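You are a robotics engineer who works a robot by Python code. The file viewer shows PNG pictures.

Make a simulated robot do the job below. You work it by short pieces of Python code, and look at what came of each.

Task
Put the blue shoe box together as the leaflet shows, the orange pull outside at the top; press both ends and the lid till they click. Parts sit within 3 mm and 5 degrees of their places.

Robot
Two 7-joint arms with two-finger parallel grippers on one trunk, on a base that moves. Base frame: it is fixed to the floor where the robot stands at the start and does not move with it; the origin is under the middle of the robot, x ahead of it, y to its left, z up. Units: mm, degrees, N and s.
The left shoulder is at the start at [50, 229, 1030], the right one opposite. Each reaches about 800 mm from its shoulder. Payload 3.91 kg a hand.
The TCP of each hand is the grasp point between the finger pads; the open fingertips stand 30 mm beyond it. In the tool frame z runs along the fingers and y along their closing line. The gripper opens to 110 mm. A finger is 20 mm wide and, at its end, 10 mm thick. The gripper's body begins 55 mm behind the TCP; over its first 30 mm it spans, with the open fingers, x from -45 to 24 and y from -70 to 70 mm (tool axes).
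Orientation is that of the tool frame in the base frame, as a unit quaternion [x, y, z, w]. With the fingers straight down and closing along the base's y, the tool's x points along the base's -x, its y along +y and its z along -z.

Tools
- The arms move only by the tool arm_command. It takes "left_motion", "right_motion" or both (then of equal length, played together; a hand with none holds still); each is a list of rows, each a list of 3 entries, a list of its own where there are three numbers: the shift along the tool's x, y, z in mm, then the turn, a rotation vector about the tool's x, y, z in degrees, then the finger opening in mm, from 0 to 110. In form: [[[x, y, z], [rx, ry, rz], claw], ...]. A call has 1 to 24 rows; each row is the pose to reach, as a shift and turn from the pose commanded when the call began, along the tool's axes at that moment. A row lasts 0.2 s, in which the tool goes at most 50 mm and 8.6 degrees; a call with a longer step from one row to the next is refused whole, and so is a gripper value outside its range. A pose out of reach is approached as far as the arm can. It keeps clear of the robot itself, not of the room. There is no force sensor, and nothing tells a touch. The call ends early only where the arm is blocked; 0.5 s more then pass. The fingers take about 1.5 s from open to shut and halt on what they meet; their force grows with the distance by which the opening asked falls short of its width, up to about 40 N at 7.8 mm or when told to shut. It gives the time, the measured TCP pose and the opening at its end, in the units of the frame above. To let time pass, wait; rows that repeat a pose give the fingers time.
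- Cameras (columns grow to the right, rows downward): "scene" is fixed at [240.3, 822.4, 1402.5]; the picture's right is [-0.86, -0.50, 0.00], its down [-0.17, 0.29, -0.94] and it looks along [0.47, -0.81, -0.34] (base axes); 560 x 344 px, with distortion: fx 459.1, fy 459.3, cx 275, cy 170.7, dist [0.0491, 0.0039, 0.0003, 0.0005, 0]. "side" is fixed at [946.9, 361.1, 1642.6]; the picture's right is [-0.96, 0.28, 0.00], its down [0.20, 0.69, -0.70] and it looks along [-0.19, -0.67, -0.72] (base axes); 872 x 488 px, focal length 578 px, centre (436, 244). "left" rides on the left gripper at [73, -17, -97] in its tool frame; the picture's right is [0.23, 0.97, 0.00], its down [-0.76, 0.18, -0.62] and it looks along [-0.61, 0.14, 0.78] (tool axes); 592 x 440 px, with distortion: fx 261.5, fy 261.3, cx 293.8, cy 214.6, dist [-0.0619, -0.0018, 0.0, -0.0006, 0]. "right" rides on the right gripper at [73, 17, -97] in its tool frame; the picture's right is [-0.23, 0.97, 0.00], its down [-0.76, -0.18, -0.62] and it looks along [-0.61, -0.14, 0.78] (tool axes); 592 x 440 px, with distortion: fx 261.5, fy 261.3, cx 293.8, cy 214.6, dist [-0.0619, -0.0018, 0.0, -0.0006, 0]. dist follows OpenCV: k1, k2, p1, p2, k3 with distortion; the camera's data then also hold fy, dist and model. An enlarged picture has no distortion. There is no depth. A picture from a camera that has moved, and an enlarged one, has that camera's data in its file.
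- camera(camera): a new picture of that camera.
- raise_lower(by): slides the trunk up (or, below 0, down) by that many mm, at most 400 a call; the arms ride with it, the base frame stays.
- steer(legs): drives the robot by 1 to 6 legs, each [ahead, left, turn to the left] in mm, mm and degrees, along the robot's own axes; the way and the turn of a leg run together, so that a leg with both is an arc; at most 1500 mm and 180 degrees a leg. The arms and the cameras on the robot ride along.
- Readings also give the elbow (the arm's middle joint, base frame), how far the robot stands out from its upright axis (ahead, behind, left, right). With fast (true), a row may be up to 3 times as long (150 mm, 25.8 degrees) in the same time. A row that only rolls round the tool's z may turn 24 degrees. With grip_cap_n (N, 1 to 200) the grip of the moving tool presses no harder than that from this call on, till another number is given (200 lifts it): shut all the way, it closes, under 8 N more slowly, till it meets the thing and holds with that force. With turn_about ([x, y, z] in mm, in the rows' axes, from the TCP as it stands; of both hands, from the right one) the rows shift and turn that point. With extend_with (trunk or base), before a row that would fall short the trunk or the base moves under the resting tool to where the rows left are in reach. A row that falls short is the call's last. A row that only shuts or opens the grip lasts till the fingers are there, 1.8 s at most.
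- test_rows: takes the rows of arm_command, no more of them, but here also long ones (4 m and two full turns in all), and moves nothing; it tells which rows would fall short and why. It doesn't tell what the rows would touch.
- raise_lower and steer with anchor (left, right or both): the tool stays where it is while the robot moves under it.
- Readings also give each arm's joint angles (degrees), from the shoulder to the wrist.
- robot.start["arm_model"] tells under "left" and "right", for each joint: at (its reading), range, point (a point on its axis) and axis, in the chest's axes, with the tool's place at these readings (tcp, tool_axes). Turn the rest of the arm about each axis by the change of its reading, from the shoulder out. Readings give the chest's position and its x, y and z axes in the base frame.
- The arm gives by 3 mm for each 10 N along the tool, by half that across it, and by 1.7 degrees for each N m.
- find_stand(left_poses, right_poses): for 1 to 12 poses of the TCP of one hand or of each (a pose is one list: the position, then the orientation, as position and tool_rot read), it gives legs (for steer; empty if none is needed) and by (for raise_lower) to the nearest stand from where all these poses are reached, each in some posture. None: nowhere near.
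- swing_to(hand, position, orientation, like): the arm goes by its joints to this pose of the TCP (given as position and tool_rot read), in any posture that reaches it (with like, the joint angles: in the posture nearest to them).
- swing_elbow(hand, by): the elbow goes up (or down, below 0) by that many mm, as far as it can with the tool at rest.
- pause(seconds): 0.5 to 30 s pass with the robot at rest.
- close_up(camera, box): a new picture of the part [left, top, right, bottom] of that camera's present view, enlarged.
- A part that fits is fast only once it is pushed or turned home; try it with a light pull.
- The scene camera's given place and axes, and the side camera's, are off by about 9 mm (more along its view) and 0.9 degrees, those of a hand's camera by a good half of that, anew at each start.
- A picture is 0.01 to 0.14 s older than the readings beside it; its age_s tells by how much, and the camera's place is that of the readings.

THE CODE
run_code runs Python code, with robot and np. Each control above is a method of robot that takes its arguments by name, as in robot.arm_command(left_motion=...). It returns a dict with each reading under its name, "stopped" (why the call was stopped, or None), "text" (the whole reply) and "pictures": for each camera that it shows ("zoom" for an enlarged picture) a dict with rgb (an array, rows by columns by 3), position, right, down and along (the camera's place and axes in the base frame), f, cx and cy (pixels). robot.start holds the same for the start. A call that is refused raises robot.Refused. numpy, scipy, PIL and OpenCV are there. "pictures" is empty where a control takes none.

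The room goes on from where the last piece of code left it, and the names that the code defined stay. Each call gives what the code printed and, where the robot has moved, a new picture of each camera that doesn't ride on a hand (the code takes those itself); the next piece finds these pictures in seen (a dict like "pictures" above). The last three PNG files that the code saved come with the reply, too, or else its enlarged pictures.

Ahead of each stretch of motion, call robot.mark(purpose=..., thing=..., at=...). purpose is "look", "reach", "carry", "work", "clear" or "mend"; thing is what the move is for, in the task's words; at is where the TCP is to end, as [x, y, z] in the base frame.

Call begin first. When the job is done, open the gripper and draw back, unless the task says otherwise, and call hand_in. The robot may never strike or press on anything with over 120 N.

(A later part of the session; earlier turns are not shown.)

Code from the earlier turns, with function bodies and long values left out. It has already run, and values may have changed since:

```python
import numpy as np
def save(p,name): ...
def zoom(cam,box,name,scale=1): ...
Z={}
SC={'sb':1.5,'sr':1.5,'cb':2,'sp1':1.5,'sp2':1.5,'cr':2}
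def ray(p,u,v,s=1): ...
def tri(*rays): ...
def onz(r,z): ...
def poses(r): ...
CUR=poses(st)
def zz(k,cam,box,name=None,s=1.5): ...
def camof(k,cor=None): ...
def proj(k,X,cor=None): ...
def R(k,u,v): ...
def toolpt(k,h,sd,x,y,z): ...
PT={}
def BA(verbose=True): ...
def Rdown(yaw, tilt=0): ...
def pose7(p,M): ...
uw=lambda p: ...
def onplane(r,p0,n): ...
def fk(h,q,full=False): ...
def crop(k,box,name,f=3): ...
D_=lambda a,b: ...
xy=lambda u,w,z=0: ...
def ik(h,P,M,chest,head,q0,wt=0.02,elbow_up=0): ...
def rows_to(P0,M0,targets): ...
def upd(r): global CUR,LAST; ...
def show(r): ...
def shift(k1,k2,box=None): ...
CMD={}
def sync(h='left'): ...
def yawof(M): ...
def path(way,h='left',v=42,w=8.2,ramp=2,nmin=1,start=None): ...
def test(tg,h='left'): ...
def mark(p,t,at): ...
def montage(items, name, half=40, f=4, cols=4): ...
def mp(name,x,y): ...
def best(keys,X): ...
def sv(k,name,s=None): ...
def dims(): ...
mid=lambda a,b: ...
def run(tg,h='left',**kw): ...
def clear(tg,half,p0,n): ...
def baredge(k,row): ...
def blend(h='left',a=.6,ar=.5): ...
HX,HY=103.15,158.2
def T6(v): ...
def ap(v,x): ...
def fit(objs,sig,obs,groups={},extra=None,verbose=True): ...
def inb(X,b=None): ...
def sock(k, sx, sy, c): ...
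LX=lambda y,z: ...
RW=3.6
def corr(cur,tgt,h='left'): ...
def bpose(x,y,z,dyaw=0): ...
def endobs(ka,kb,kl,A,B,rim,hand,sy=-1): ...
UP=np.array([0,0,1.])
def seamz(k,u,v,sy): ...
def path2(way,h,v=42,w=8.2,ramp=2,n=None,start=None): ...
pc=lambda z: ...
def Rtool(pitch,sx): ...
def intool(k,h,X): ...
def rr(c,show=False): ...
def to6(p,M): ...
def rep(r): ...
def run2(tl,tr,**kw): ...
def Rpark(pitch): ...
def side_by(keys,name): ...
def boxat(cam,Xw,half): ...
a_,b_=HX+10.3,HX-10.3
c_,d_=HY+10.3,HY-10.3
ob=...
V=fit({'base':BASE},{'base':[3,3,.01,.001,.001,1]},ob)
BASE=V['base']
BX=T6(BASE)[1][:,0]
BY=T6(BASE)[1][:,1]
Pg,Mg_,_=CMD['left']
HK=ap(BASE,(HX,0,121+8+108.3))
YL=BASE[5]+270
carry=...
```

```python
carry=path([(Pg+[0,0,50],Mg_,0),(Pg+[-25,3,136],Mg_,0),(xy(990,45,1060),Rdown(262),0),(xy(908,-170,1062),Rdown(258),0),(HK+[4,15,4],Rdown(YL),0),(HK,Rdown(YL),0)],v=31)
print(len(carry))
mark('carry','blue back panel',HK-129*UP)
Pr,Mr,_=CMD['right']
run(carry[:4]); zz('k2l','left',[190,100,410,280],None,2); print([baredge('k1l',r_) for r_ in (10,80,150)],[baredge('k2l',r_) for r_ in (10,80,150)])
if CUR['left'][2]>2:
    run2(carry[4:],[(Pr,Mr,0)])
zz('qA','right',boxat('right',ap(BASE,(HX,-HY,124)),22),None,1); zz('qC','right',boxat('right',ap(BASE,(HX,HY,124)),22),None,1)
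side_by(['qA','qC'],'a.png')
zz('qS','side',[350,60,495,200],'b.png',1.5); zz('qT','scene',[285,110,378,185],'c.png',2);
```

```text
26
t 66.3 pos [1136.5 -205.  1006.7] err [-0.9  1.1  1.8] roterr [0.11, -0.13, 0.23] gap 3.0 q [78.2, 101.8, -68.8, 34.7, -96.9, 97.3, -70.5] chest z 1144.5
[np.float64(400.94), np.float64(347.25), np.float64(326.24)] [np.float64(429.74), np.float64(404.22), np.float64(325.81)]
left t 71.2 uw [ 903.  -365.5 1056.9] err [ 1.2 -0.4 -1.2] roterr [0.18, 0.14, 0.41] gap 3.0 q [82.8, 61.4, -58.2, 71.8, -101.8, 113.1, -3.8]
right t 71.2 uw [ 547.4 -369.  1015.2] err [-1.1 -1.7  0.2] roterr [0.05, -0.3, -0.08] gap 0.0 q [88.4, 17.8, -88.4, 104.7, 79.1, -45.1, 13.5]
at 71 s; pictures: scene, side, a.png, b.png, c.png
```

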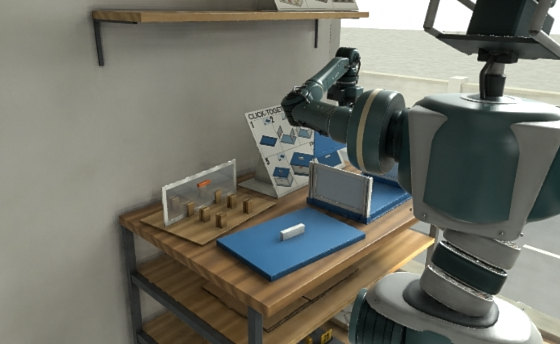

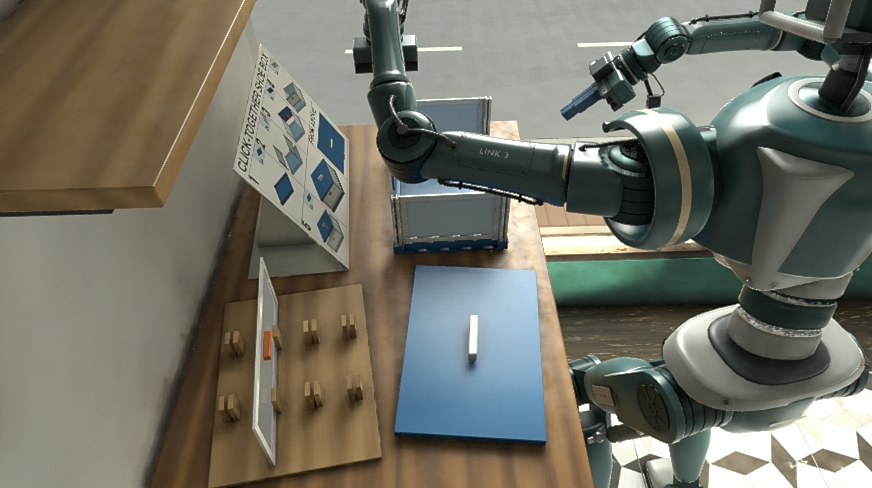

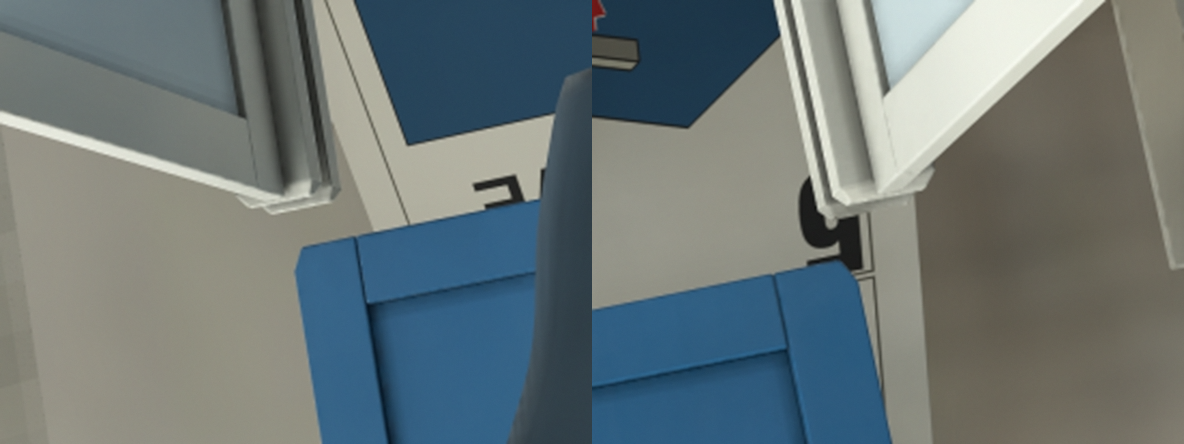

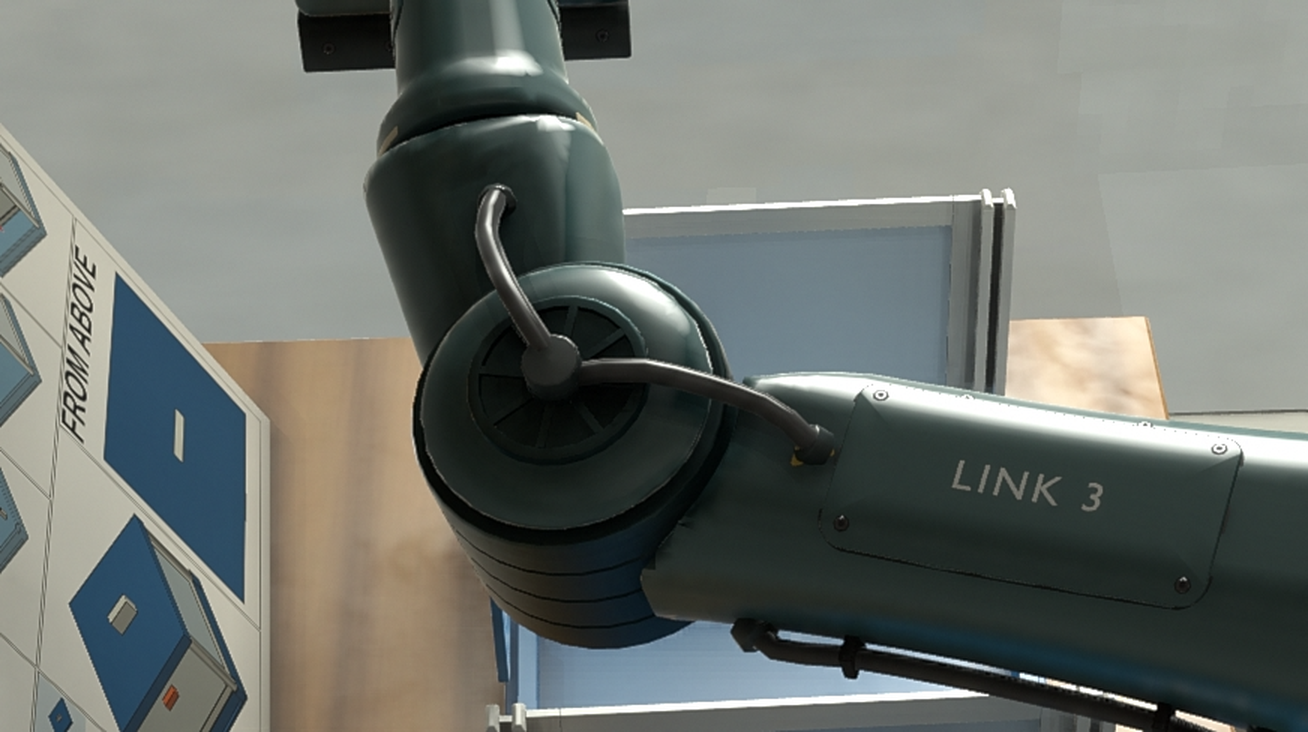

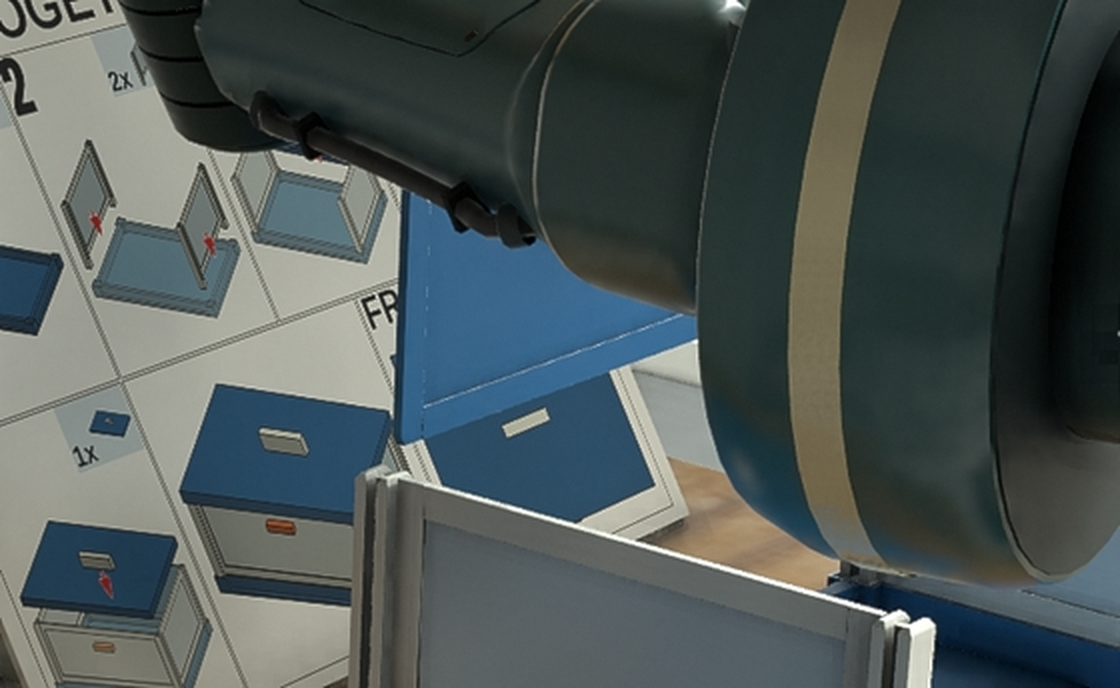

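```python
zz('qsC','side',boxat('side',ap(BASE,(HX-8,HY,124)),26),'a.png',1.5)
zz('qcC','scene',boxat('scene',ap(BASE,(HX-5,HY-5,124)),20),'b.png',2)
zz('ql','left',[170,0,430,200],'c.png',2);
```

```text
at 71 s; pictures: a.png, b.png, c.png
```

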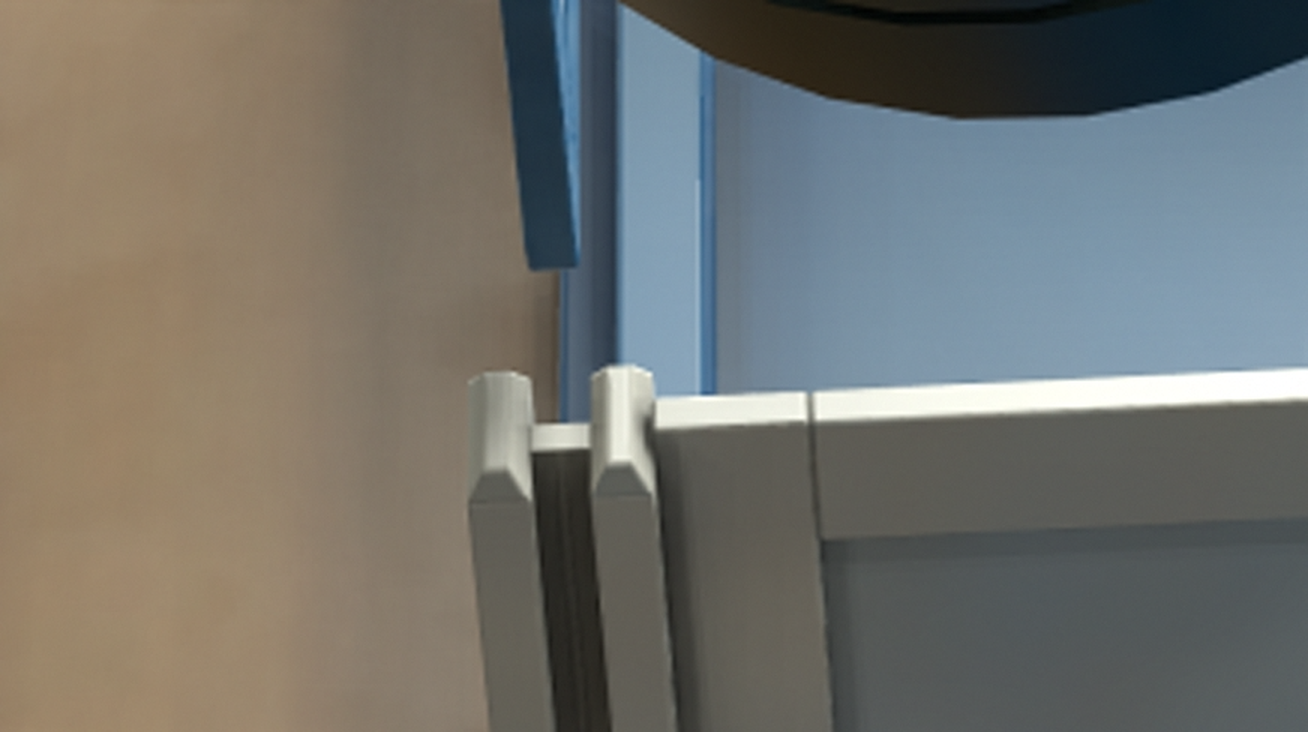

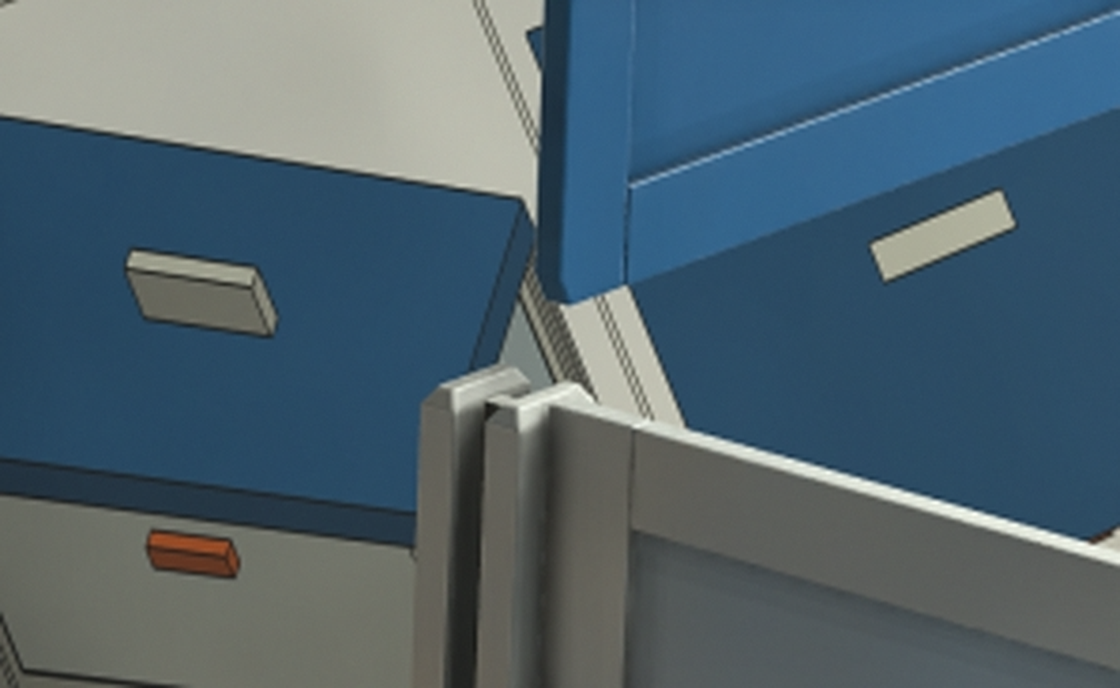

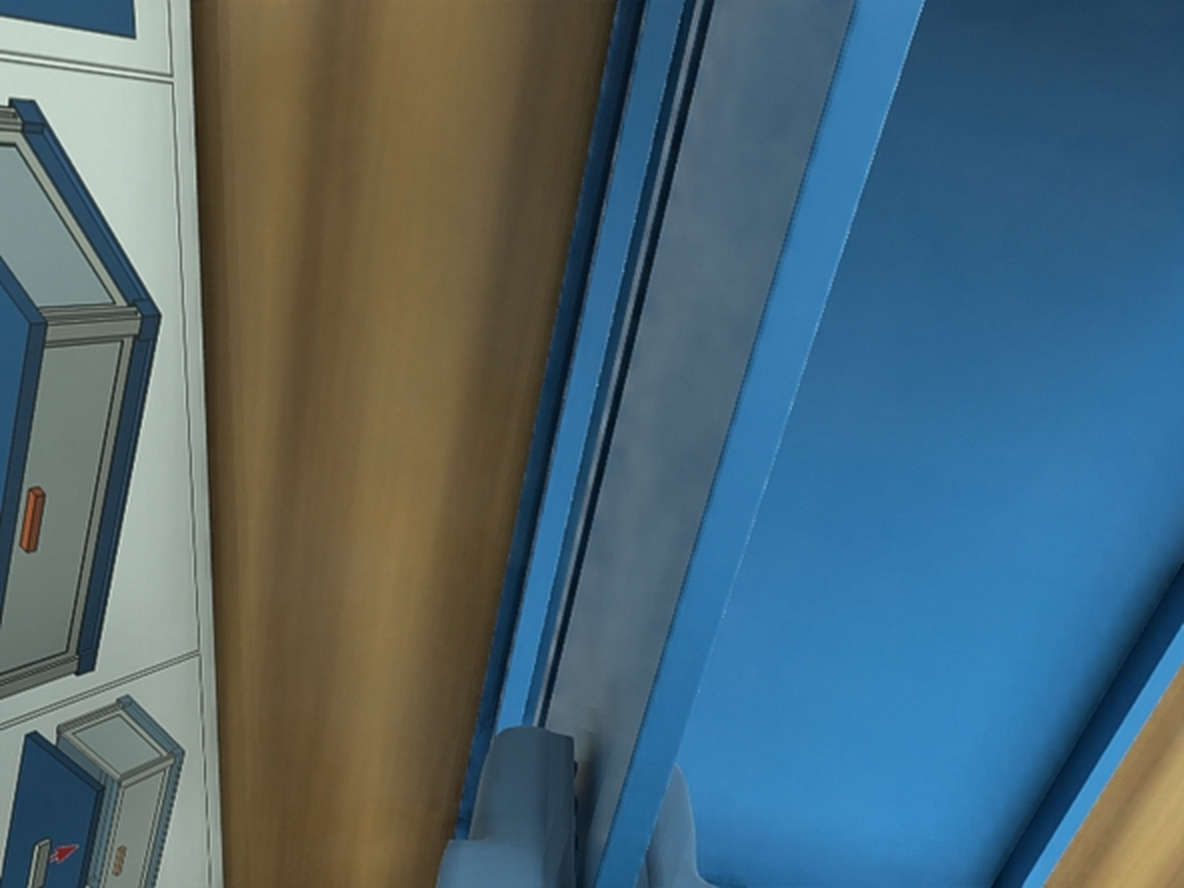

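```python
LY=lambda x,z:((x,-80,z),(x,80,z))
SE=143.8
o=[('k','qA',356,237,(-2,-SE,0)),('k','qA',367,304,(-2,-SE,12)),('k','qC',181,275,(-2,SE,0)),('k','qC',194,350,(-2,SE,12)),('base','qA',246,118,(84,-HY+2,108)),('base','qC',292,97,(84,HY-2,108)),
('k','qsC',528,270,(2,154.5,0)),('k','qsC',579,267,(-2,154.5,0)),('base','qsC',469,502,(HX+7,HY+7,117)),('base','qsC',654,492,(HX-7,HY+7,117)),('base','qsC',821,541,(84,HY+2,108)),('base','qsC',809,393,(84,HY-2,120)),
('k','qcC',626,284,(-2,SE,0)),('k','qcC',630,188,(-2,SE,12)),('base','qcC',632,530,(84,HY+2,108)),('base','qcC',636,427,(84,HY+2,120)),
('base','ql',647,0,*LY(HX+RW,0)),('base','ql',498,730,*LY(HX+RW,0)),('k','ql',688,0,*LY(2,0)),('k','ql',525,727,*LY(2,0)),('k','ql',856,0,*LY(2,120)),('k','ql',595,885,*LY(2,120)),('k','ql',925,0,*LY(-2,120)),('k','ql',640,885,*LY(-2,120))]
V=fit({'base':BASE,'k':bpose(HX,0,128)},{'base':[.3,.3,.01,.001,.001,.05],'k':[5,5,2,1,.4,2]},o,{'qA':0,'qC':0,'ql':1,'qsC':2,'qcC':3})
def report(V,sx):
    for s_ in(1,-1): print(inb(ap(V['k'],(0,s_*155.8,0)),V['base'])-[sx*HX,s_*155.8,120])
    print('top',inb(ap(V['k'],(0,0,120)),V['base'])-[sx*HX,0,240])
report(V,1)
```

```text
base [680.71, -556.43, 820.79, 0.0, -0.0, -13.22] +- [0.28, 0.29, 0.01, 0.0, 0.0, 0.05]
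k [781.62, -583.94, 948.56, 0.03, -0.42, -12.77] +- [0.33, 0.38, 0.19, 0.07, 0.17, 0.1]
groups [0.04, 0.08, -0.02, 0.91, 0.02, -0.25, 0.02, -0.15, 0.12, -0.43, 0.08, -0.11, -0.01, 0.0, -0.11, 0.03, 0.09, 0.0, 0.0, 0.01, 0.03, 0.0, 0.03, 0.0] big [('base', 'qsC', 654, 492, [0.04, 0.51]), ('base', 'qsC', 809, 393, [0.26, -0.73]), ('base', 'ql', 498, 730, [0.57]), ('k', 'ql', 525, 727, [-0.66])]
[ 0.1 -3.7  7.8]
[ 2.6 -3.7  7.7]
top [ 0.5 -3.8  7.8]
at 71 s; pictures: none, as the robot has not moved
```

```python
tgt=bpose(HX,-0.4,122.5); tgt[5]=V['base'][5]+0.08; tgt[4]=-0.15
t=corr(V['k'],tgt); P,M,g=CMD['left']
run([((P+t[0])/2,t[1],0),t])
zz('q2A','right',boxat('right',ap(BASE,(HX,-HY,124)),22),None,1); zz('q2C','right',boxat('right',ap(BASE,(HX,HY,124)),22),None,1)
side_by(['q2A','q2C'],'a.png')
zz('q2sC','side',boxat('side',ap(BASE,(HX-8,HY,124)),26),'b.png',1.5)
zz('q2l','left',[170,0,430,200],'c.png',2);
```

```text
t 72.1 pos [ 781.5 -576.1 1052.5] err [ 0.3  0.5 -0.3] roterr [-0.05, 0.3, 0.21] gap 3.0 q [84.8, 63.5, -63.3, 73.6, -98.4, 110.3, -3.3] chest z 1145.8
at 72 s; pictures: scene, side, a.png, b.png, c.png
```

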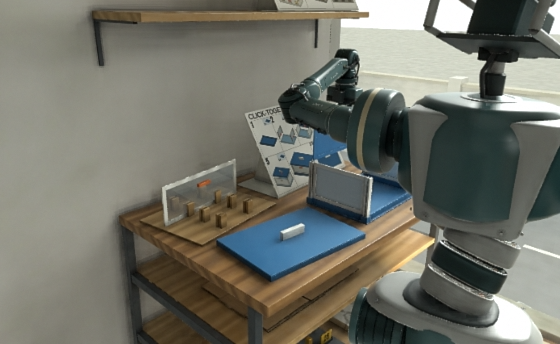

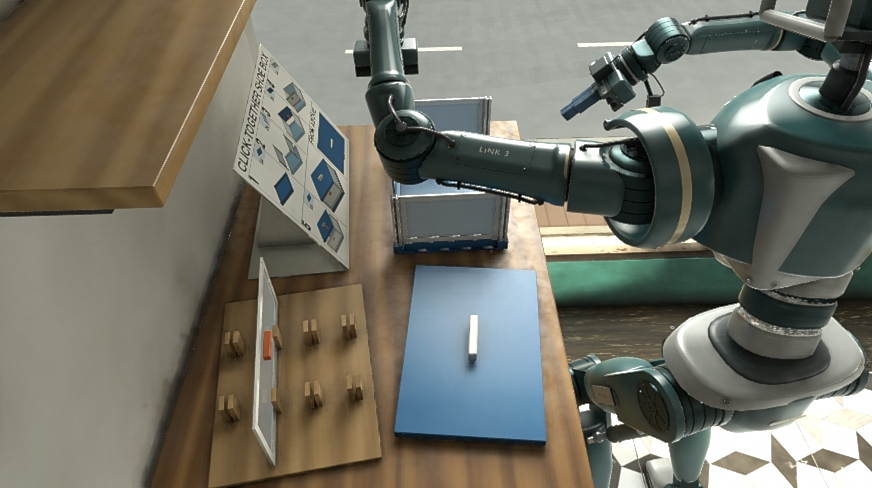

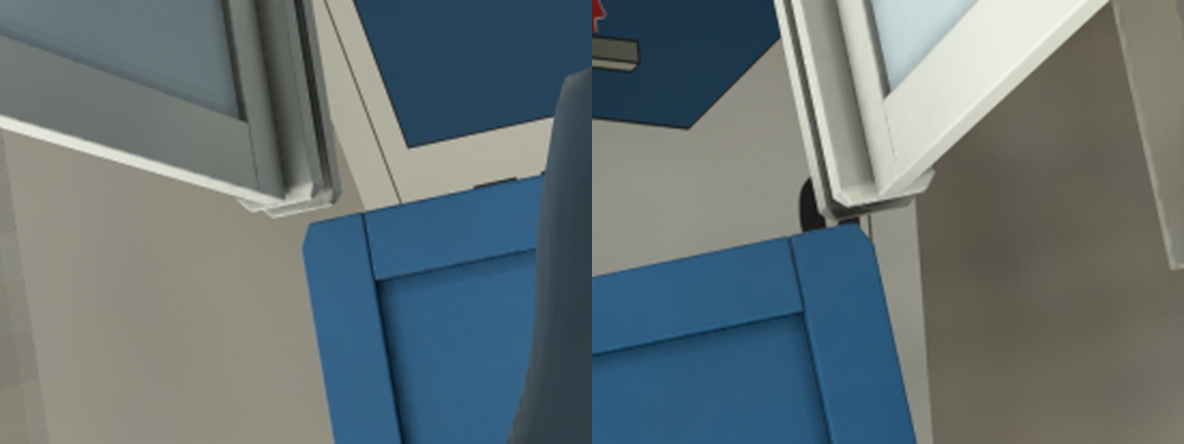

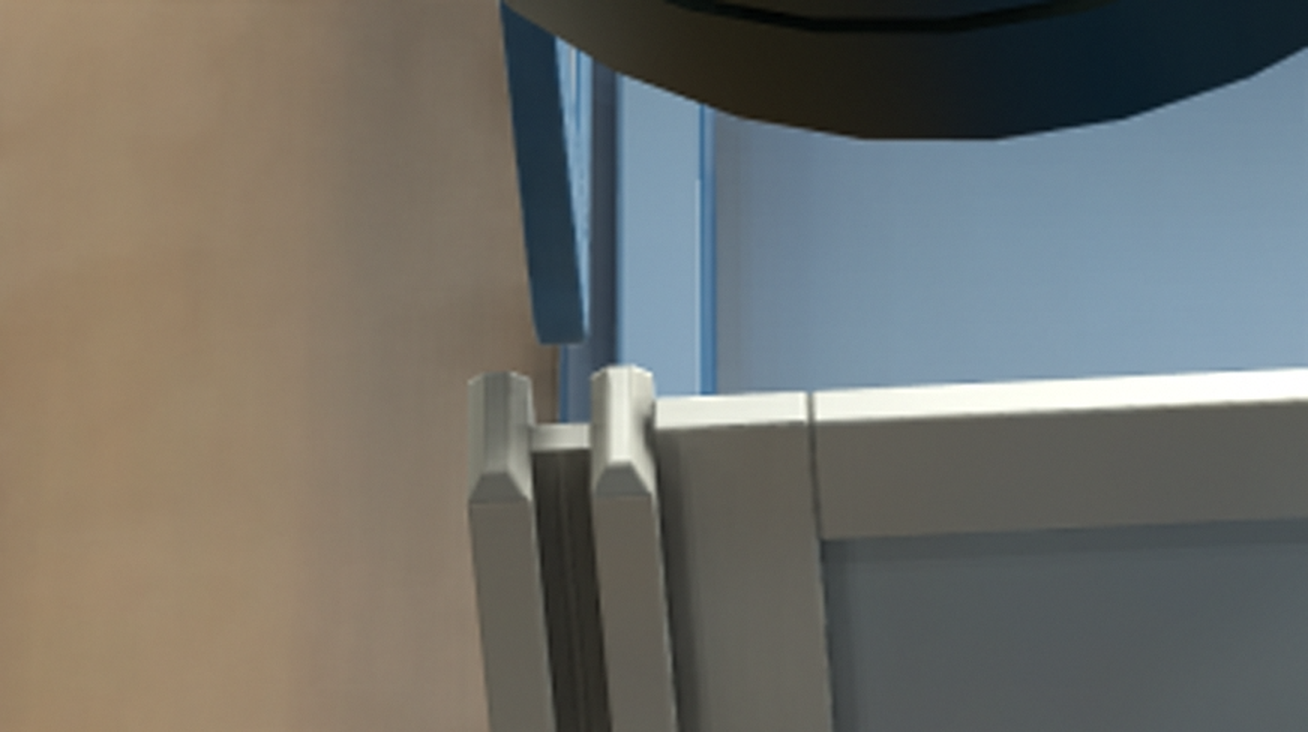

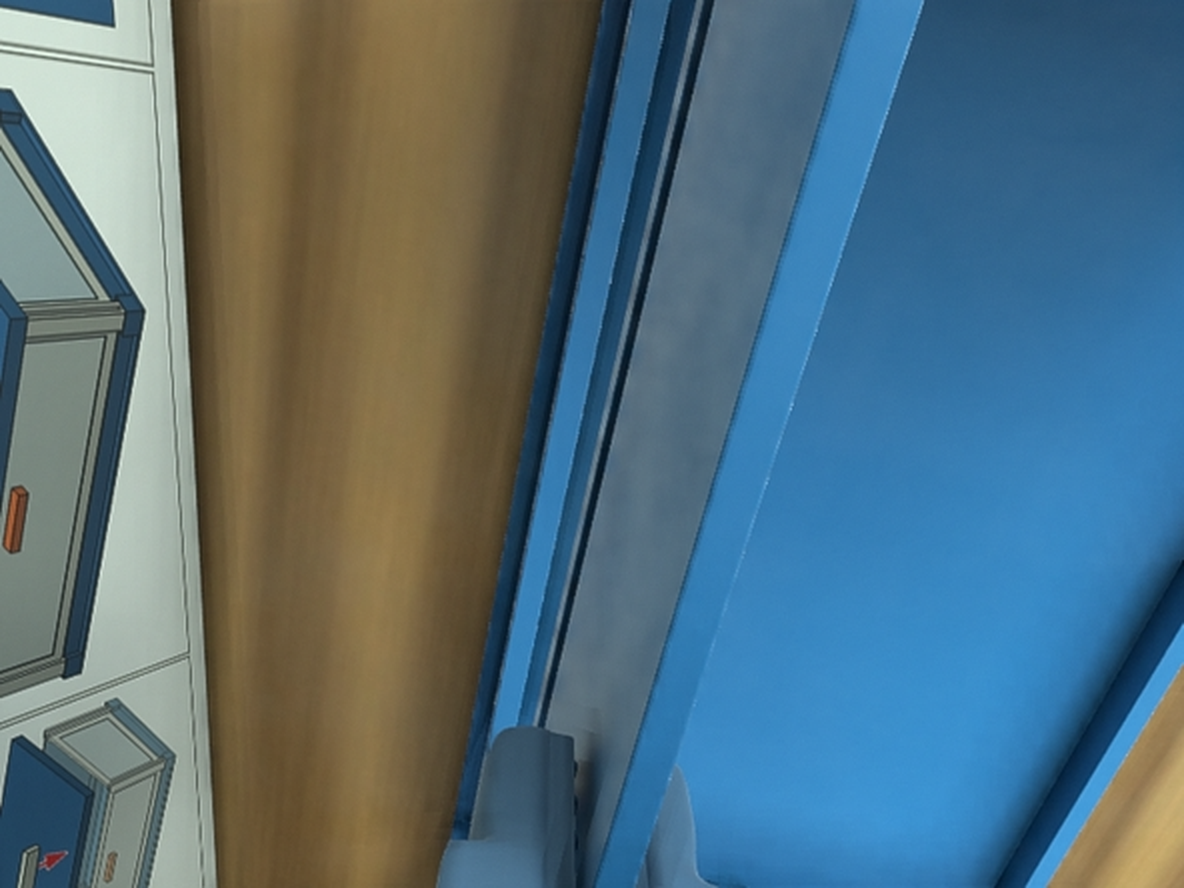

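```python
o=[('k','q2A',363,213,(-2,-SE,0)),('k','q2A',375,281,(-2,-SE,12)),('k','q2C',197,237,(-2,SE,0)),('k','q2C',210,312,(-2,SE,12)),('base','q2A',247,122,(84,-HY+2,108)),('base','q2C',292,98,(84,HY-2,108)),
('k','q2sC',537,346,(2,154.5,0)),('k','q2sC',587,343,(-2,154.5,0)),('base','q2sC',469,502,(HX+7,HY+7,117)),('base','q2sC',654,492,(HX-7,HY+7,117)),('base','q2sC',821,541,(84,HY+2,108)),('base','q2sC',809,393,(84,HY-2,120)),
('base','q2l',632,0,*LY(HX+RW,0)),('base','q2l',492,730,*LY(HX+RW,0)),('k','q2l',672,0,*LY(2,0)),('k','q2l',520,727,*LY(2,0)),('k','q2l',856,0,*LY(2,120)),('k','q2l',595,885,*LY(2,120)),('k','q2l',925,0,*LY(-2,120)),('k','q2l',640,885,*LY(-2,120))]
oa=[x for x in o if not(x[1]=='q2l' and x[0]=='k' and x[4][2]==0)]
for oo in (oa+[('k','q2l',690,0,*LY(2,0)),('k','q2l',531,727,*LY(2,0))],oa+[('k','q2l',702,0,*LY(2,12)),('k','q2l',540,727,*LY(2,12))]):
    V=fit({'base':BASE,'k':bpose(HX,0,122.5)},{'base':[.3,.3,.01,.001,.001,.05],'k':[5,5,2,1,.4,2]},oo,{'q2A':0,'q2C':0,'q2l':1,'q2sC':2}); report(V,1)
crop('q2l',[580,0,780,150],'a.png',5)
```

```text
base [680.64, -556.41, 820.79, 0.0, -0.0, -13.22] +- [0.29, 0.29, 0.01, 0.0, 0.0, 0.05]
k [780.0, -580.52, 944.08, -0.24, 0.21, -13.36] +- [0.33, 0.39, 0.21, 0.07, 0.15, 0.11]
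groups [0.03, 0.07, 0.05, 0.78, 0.03, -0.23, 0.01, -0.15, 0.19, 0.23, -0.06, -0.03, -0.01, 0.01, -0.07, 0.01, 0.06, -0.03] big [('base', 'q2sC', 809, 393, [0.13, -0.79])]
[-0.5 -0.7  2.6]
[-1.3 -0.7  3.9]
top [-0.5 -0.2  3.3]
base [680.63, -556.41, 820.79, 0.0, -0.0, -13.22] +- [0.29, 0.29, 0.01, 0.0, 0.0, 0.05]
k [779.64, -580.34, 944.15, -0.25, 0.53, -13.48] +- [0.34, 0.39, 0.21, 0.07, 0.18, 0.11]
groups [0.03, 0.07, 0.06, 0.56, 0.08, -0.2, 0.02, -0.13, 0.24, 0.47, -0.12, -0.02, -0.01, 0.01, -0.06, 0.01, 0.05, -0.04] big [('base', 'q2sC', 809, 393, [0.11, -0.8]), ('k', 'q2l', 540, 727, [0.52])]
[-0.6 -0.7  2.7]
[-2.  -0.7  4. ]
top [-0.2 -0.1  3.3]
at 72 s; pictures: a.png
```

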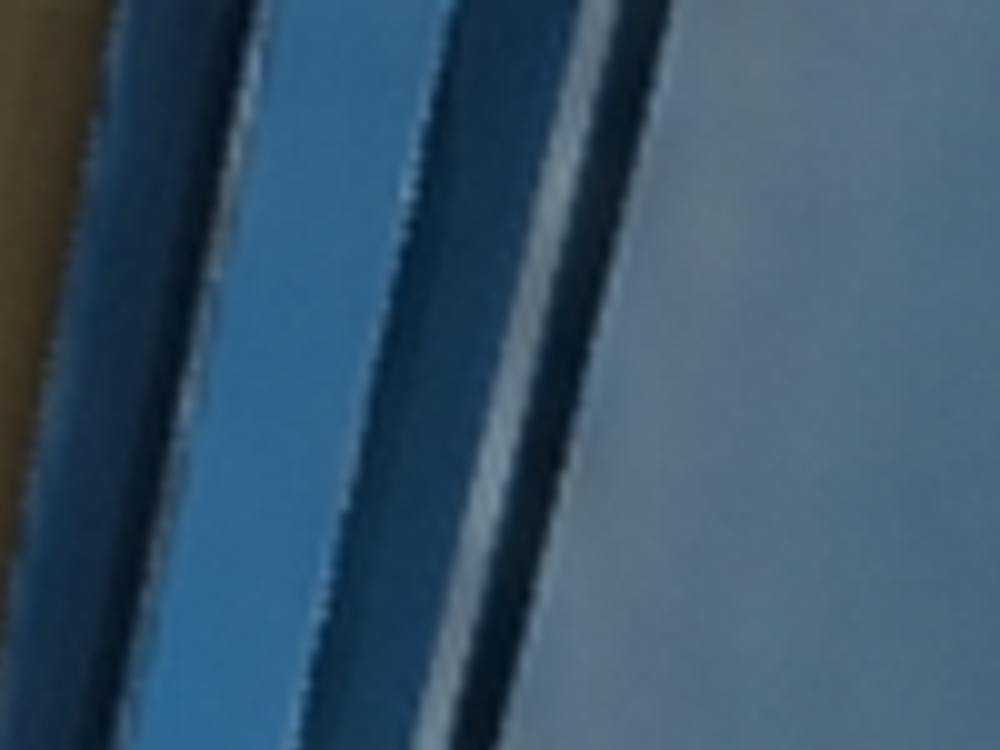

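```python
def prof(k,v,u0,u1):
    s=SC[k]; row=Z[k]['rgb'][int(v/s)-1:int(v/s)+2].astype(float).mean(0).sum(1); d=np.diff(row)
    idx=[i for i in range(int(u0/s),int(u1/s)) if abs(d[i])>=abs(d[i-1]) and abs(d[i])>abs(d[i+1]) and abs(d[i])>18]
    out=[]
    for i in idx:
        w=np.abs(d[i-1:i+2])*(np.sign(d[i-1:i+2])==np.sign(d[i])); c=(w@np.arange(i-1,i+2))/w.sum()+.5
        out.append((round((c+.5)*s-.5,1),int(d[i])))
    return (int(v/s)+.5)*s-.5,out
for v in (6,360,716): print(prof('q2l',v,470,730))
```

```text
(6.5, [(np.float64(601.3), 76), (np.float64(605.1), -40), (np.float64(623.4), -20), (np.float64(629.2), 144), (np.float64(635.5), 27), (np.float64(668.6), -102), (np.float64(689.2), 19), (np.float64(694.4), 99), (np.float64(701.7), -137), (np.float64(712.4), 140)])
(360.5, [(np.float64(540.0), -24), (np.float64(553.3), -24), (np.float64(561.3), 101), (np.float64(564.5), 57), (np.float64(594.0), -140), (np.float64(601.2), 27), (np.float64(614.5), 64), (np.float64(620.6), -144), (np.float64(629.5), 167)])
(716.5, [(np.float64(471.5), 33), (np.float64(483.1), -28), (np.float64(491.9), 111), (np.float64(517.9), -128), (np.float64(534.4), 76), (np.float64(539.0), -163), (np.float64(546.5), 121), (np.float64(642.0), -60), (np.float64(646.3), 52), (np.float64(687.8), 28)])
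at 72 s; pictures: none, as the robot has not moved
```

```python
oo=[x for x in oa if not(x[1]=='q2l' and x[0]=='base')]
for v,ro,ri,b0,b1 in [(6.5,629.2,668.6,694.4,701.7),(360.5,561.8,594,614.5,620.6),(716.5,491.9,517.9,534.4,539)]:
    oo+=[('base','q2l',ro,v,*LY(HX+3.5,0)),('base','q2l',ri,v,*LY(HX-3.5,0)),('k','q2l',b0,v,*LY(2,0)),('k','q2l',b1,v,*LY(2,12))]
V=fit({'base':BASE,'k':bpose(HX,0,122.5)},{'base':[.3,.3,.01,.001,.001,.05],'k':[5,5,2,1,.4,2]},oo,{'q2A':0,'q2C':0,'q2l':1,'q2sC':2}); report(V,1)
```

```text
base [680.62, -556.4, 820.79, 0.0, -0.0, -13.23] +- [0.29, 0.29, 0.01, 0.0, 0.0, 0.05]
k [779.78, -580.44, 944.11, -0.24, 0.49, -13.44] +- [0.33, 0.39, 0.21, 0.07, 0.14, 0.1]
groups [0.03, 0.07, 0.06, 0.65, 0.05, -0.21, 0.04, -0.08, 0.06, 0.46, -0.11, -0.34, -0.01, 0.01, -0.06, 0.01, 0.05, -0.03] big [('base', 'q2sC', 809, 393, [0.12, -0.79]), ('base', 'q2l', 629.2, 6.5, [-1.12]), ('base', 'q2l', 668.6, 6.5, [0.7]), ('base', 'q2l', 561.8, 360.5, [-0.75]), ('base', 'q2l', 594, 360.5, [0.78]), ('base', 'q2l', 491.9, 716.5, [-0.91]), ('base', 'q2l', 517.9, 716.5, [0.54])]
[-0.6 -0.7  2.7]
[-1.7 -0.7  4. ]
top [-0.1 -0.2  3.3]
at 72 s; pictures: none, as the robot has not moved
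```

```python
tgt=bpose(HX-0.3,-0.3,123.3); tgt[5]=V['base'][5]-0.08; tgt[4]=0.3; tgt[3]=-0.1
t=corr(V['k'],tgt); P,M,g=t
mark('carry','blue back panel',P-123.3*UP)
run([(P-a*UP,M,0) for a in (1,4,8,12,15)])
zz('q3A','right',boxat('right',ap(BASE,(HX,-HY,118)),22),None,1); zz('q3C','right',boxat('right',ap(BASE,(HX,HY,118)),22),None,1)
side_by(['q3A','q3C'],'a.png')
zz('q3sC','side',boxat('side',ap(BASE,(HX-8,HY,124)),26),'b.png',1)
zz('q3l','left',[170,0,430,200],'c.png',1);
```

```text
t 73.3 pos [ 782.2 -576.7 1038.6] err [ 0.4 -0.1  0.8] roterr [0.3, 0.14, -0.0] gap 3.0 q [83.0, 63.8, -63.7, 74.1, -98.7, 108.6, -3.1] chest z 1145.8
at 73 s; pictures: scene, side, a.png, b.png, c.png
```

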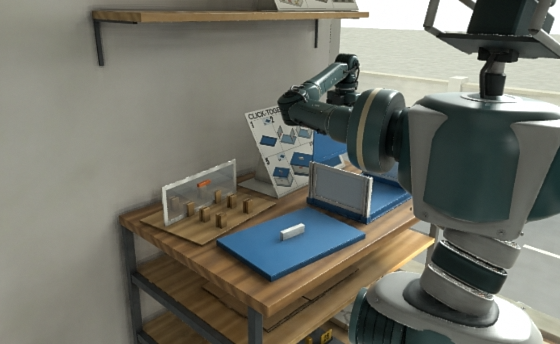

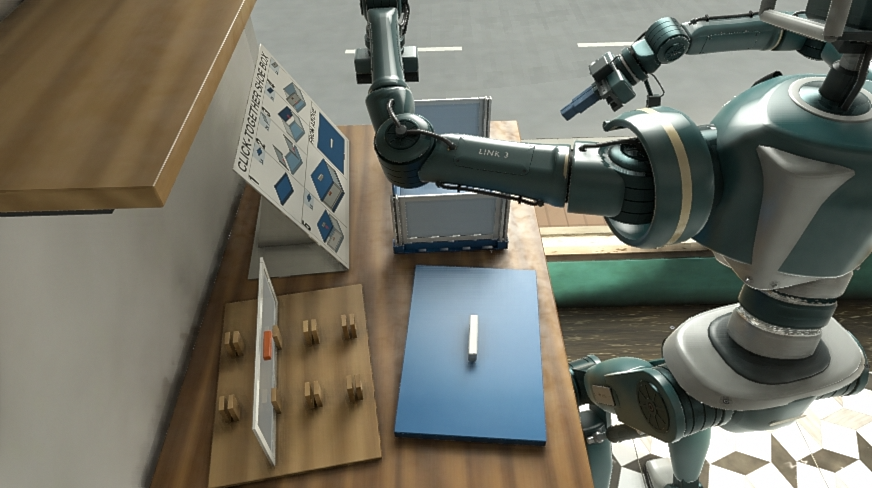

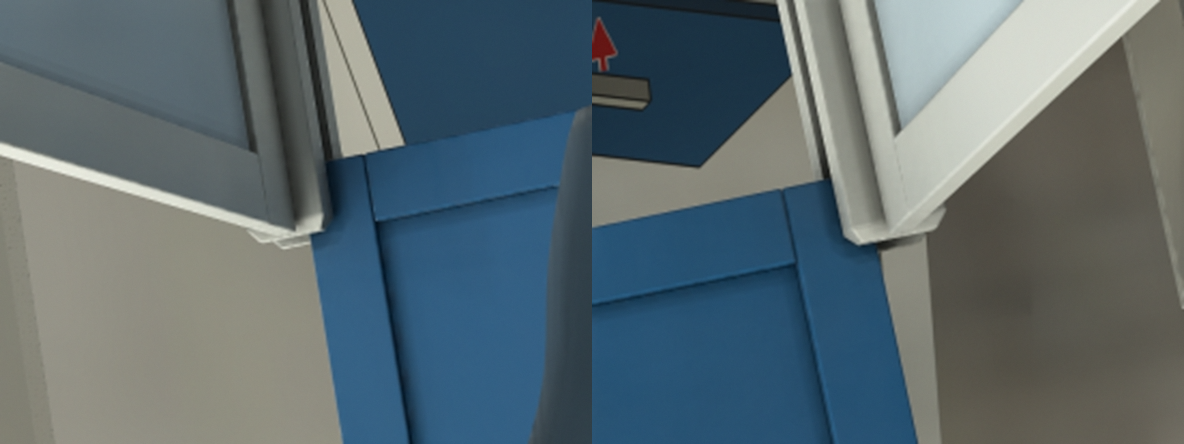

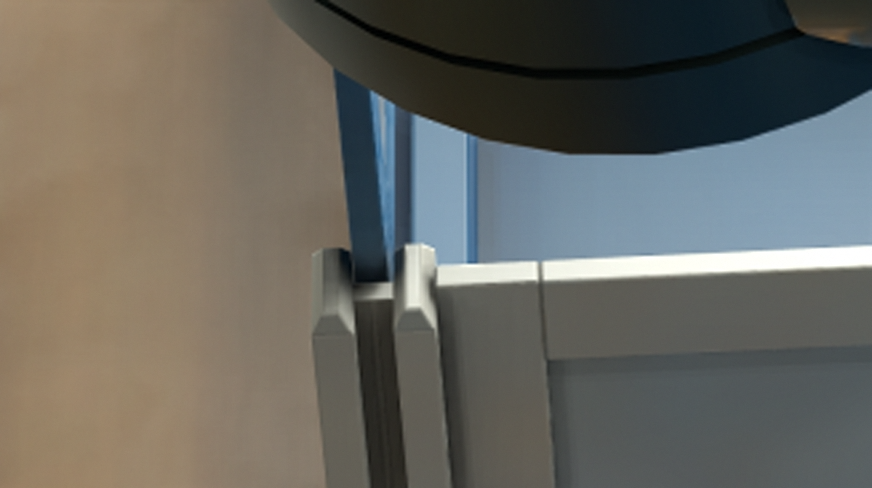

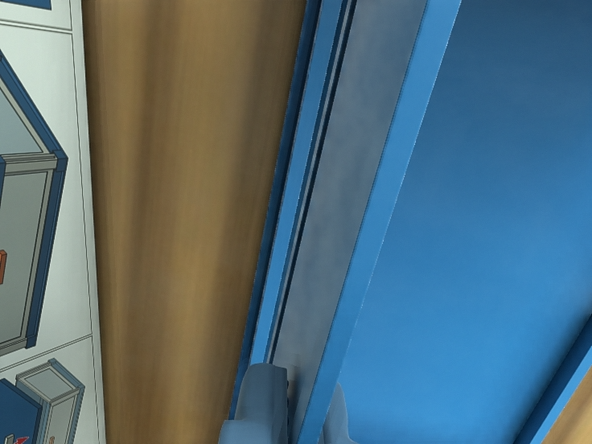

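```python
P,M,g=CMD['left']
run([(P-a*UP,M,0) for a in (8,22,40,58,76,92,103,109,111.5)])
zz('q4A','right',boxat('right',ap(BASE,(HX,-HY,118)),22),None,1); zz('q4C','right',boxat('right',ap(BASE,(HX,HY,118)),22),None,1)
side_by(['q4A','q4C'],'a.png')
zz('q4','right',[130,0,450,230],'b.png',2)
zz('F1s','side',[220,250,320,475],'c.png',1.5); zz('F1c','scene',[155,150,248,232],None,2);
```

```text
t 75.4 pos [ 782.5 -578.   929.4] err [ 0.7 -1.4  3.1] roterr [-0.06, -0.15, 0.16] gap 3.0 q [70.2, 65.5, -66.3, 76.2, -99.2, 93.6, -2.7] chest z 1145.9
at 75 s; pictures: scene, side, a.png, b.png, c.png
```

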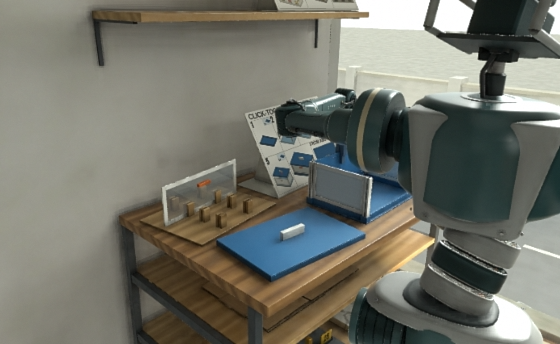

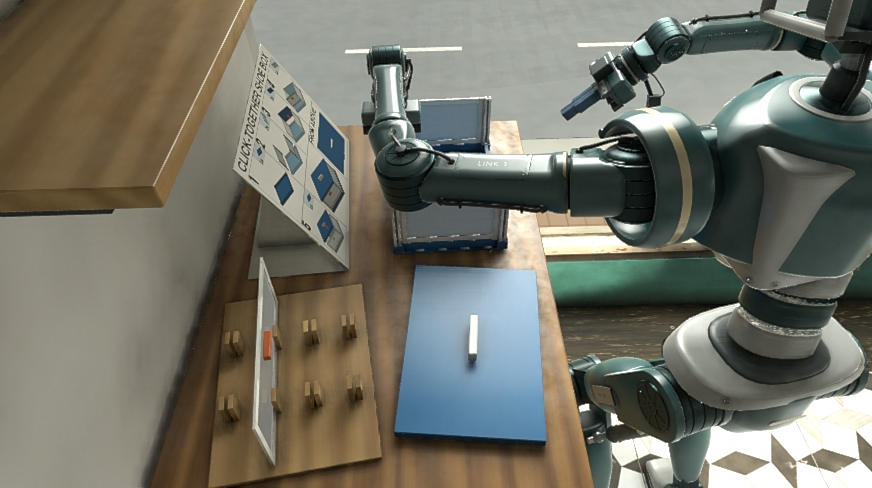

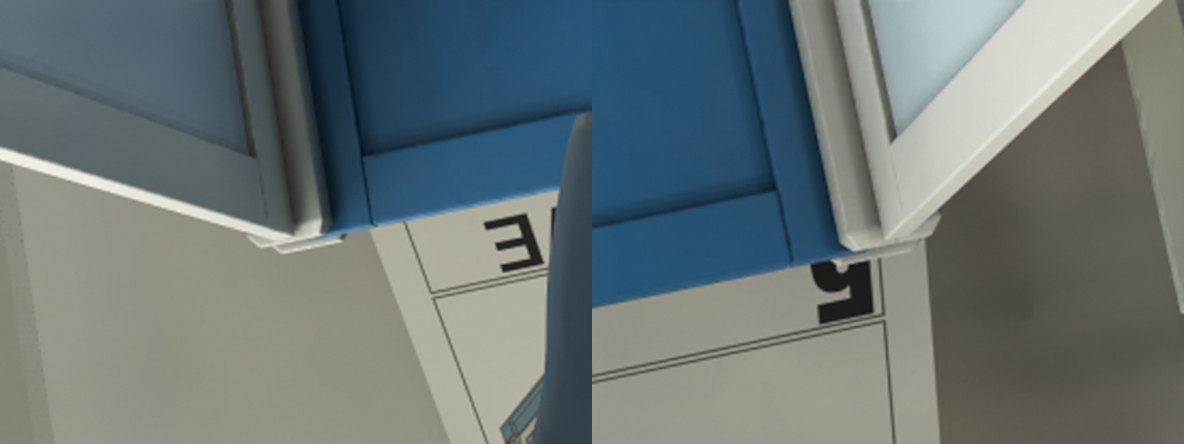

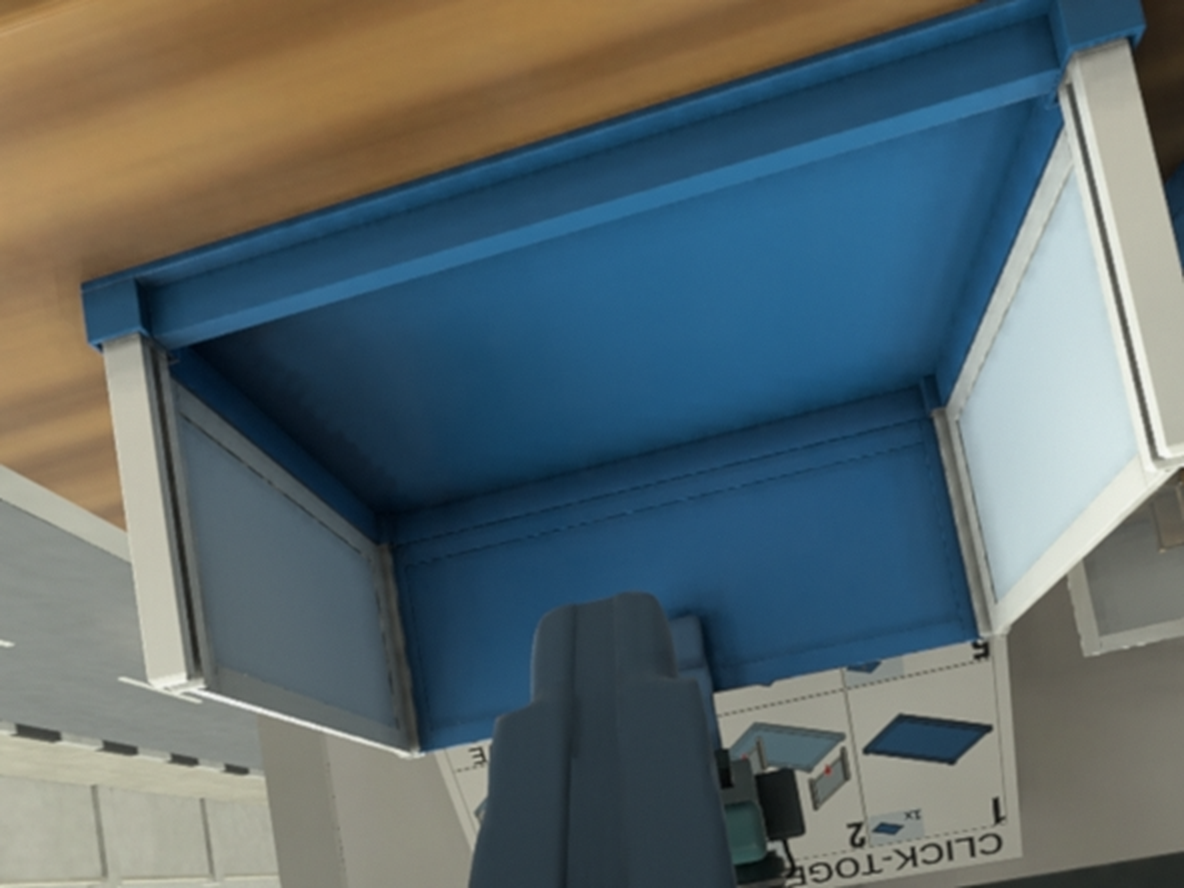

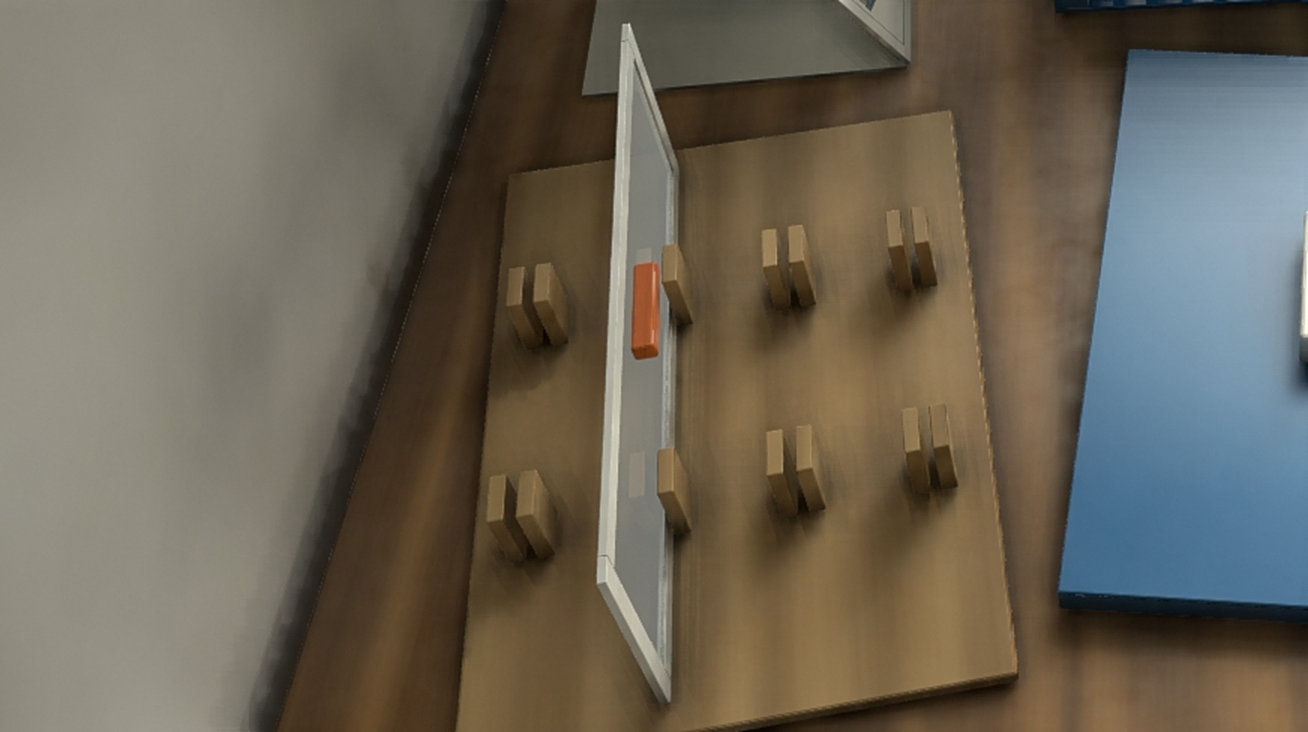

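```python
Ff=onz(R('F1s',627,25),926.3); Fn=onz(R('F1s',602,582),926.3); print(Ff,Fn,PT['Ff'],PT['Fn'])
Fc=(Ff+Fn)/2; YF=np.degrees(np.arctan2(*(Ff-Fn)[[1,0]]))%360; print(Fc,YF)
sv('F1c','a.png')
blend('left',0,.5)
P,M,g=CMD['left']; Ps=P+3*UP
GF=Fc+5.5*UP
rel=[(Ps,M,0),(Ps,M,16),(Ps+10*UP,M,26)]
tg=rel+path([(Ps+56*UP,M,32),(xy(925,-150,992),Rdown(259),34),(xy(1030,45,985),Rdown(263),34),(GF+[0,0,42],Rdown(YF),34)],v=46,start=rel[-1],ramp=1)
tg+=[(GF+a*UP,Rdown(YF),g_) for a,g_ in [(26,30),(11,26),(3,22),(0,20),(0,0)]]
print(len(tg),[uw(t[0]).round().tolist() for t in tg],test(tg))
HF=ap(BASE,(-HX,0,120+7+125.5))
for via in [(905,-120),(880,-200)]:
    carry=path([(GF+[0,0,55],Rdown(YF),0),(xy(1010,30,1060),Rdown(262),0),(xy(*via,1078),Rdown(259),0),(xy(760,-340,1078),Rdown(YL),0),(HF,Rdown(YL),0)],start=(GF,Rdown(YF),0),v=31)
    print(len(carry),test(tg[::3]+[tg[-1]]+carry[::2]+[carry[-1],(HF-127*UP,Rdown(YL),0)]))
```

```text
[1062.5 -356.5  926.3] [1093.9  -47.5  926.3] [1063.8 -356.8  926.4] [1095.4  -46.9  926.3]
[1078.2 -202.   926.3] 264.1915544440688
22 [[901.0, -362.0, 929.0], [901.0, -362.0, 929.0], [901.0, -362.0, 939.0], [901.0, -362.0, 961.0], [902.0, -344.0, 988.0], [905.0, -301.0, 990.0], [909.0, -258.0, 991.0], [913.0, -216.0, 992.0], [920.0, -173.0, 992.0], [930.0, -132.0, 992.0], [943.0, -91.0, 991.0], [959.0, -51.0, 990.0], [978.0, -13.0, 989.0], [1003.0, 22.0, 987.0], [1037.0, 49.0, 984.0], [1074.0, 68.0, 978.0], [1094.0, 75.0, 974.0], [1094.0, 75.0, 958.0], [1094.0, 75.0, 943.0], [1094.0, 75.0, 935.0], [1094.0, 75.0, 932.0], [1094.0, 75.0, 932.0]] every row is in reach
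25 every row is in reach
25 every row is in reach
at 75 s; pictures: scene, side, a.png
```

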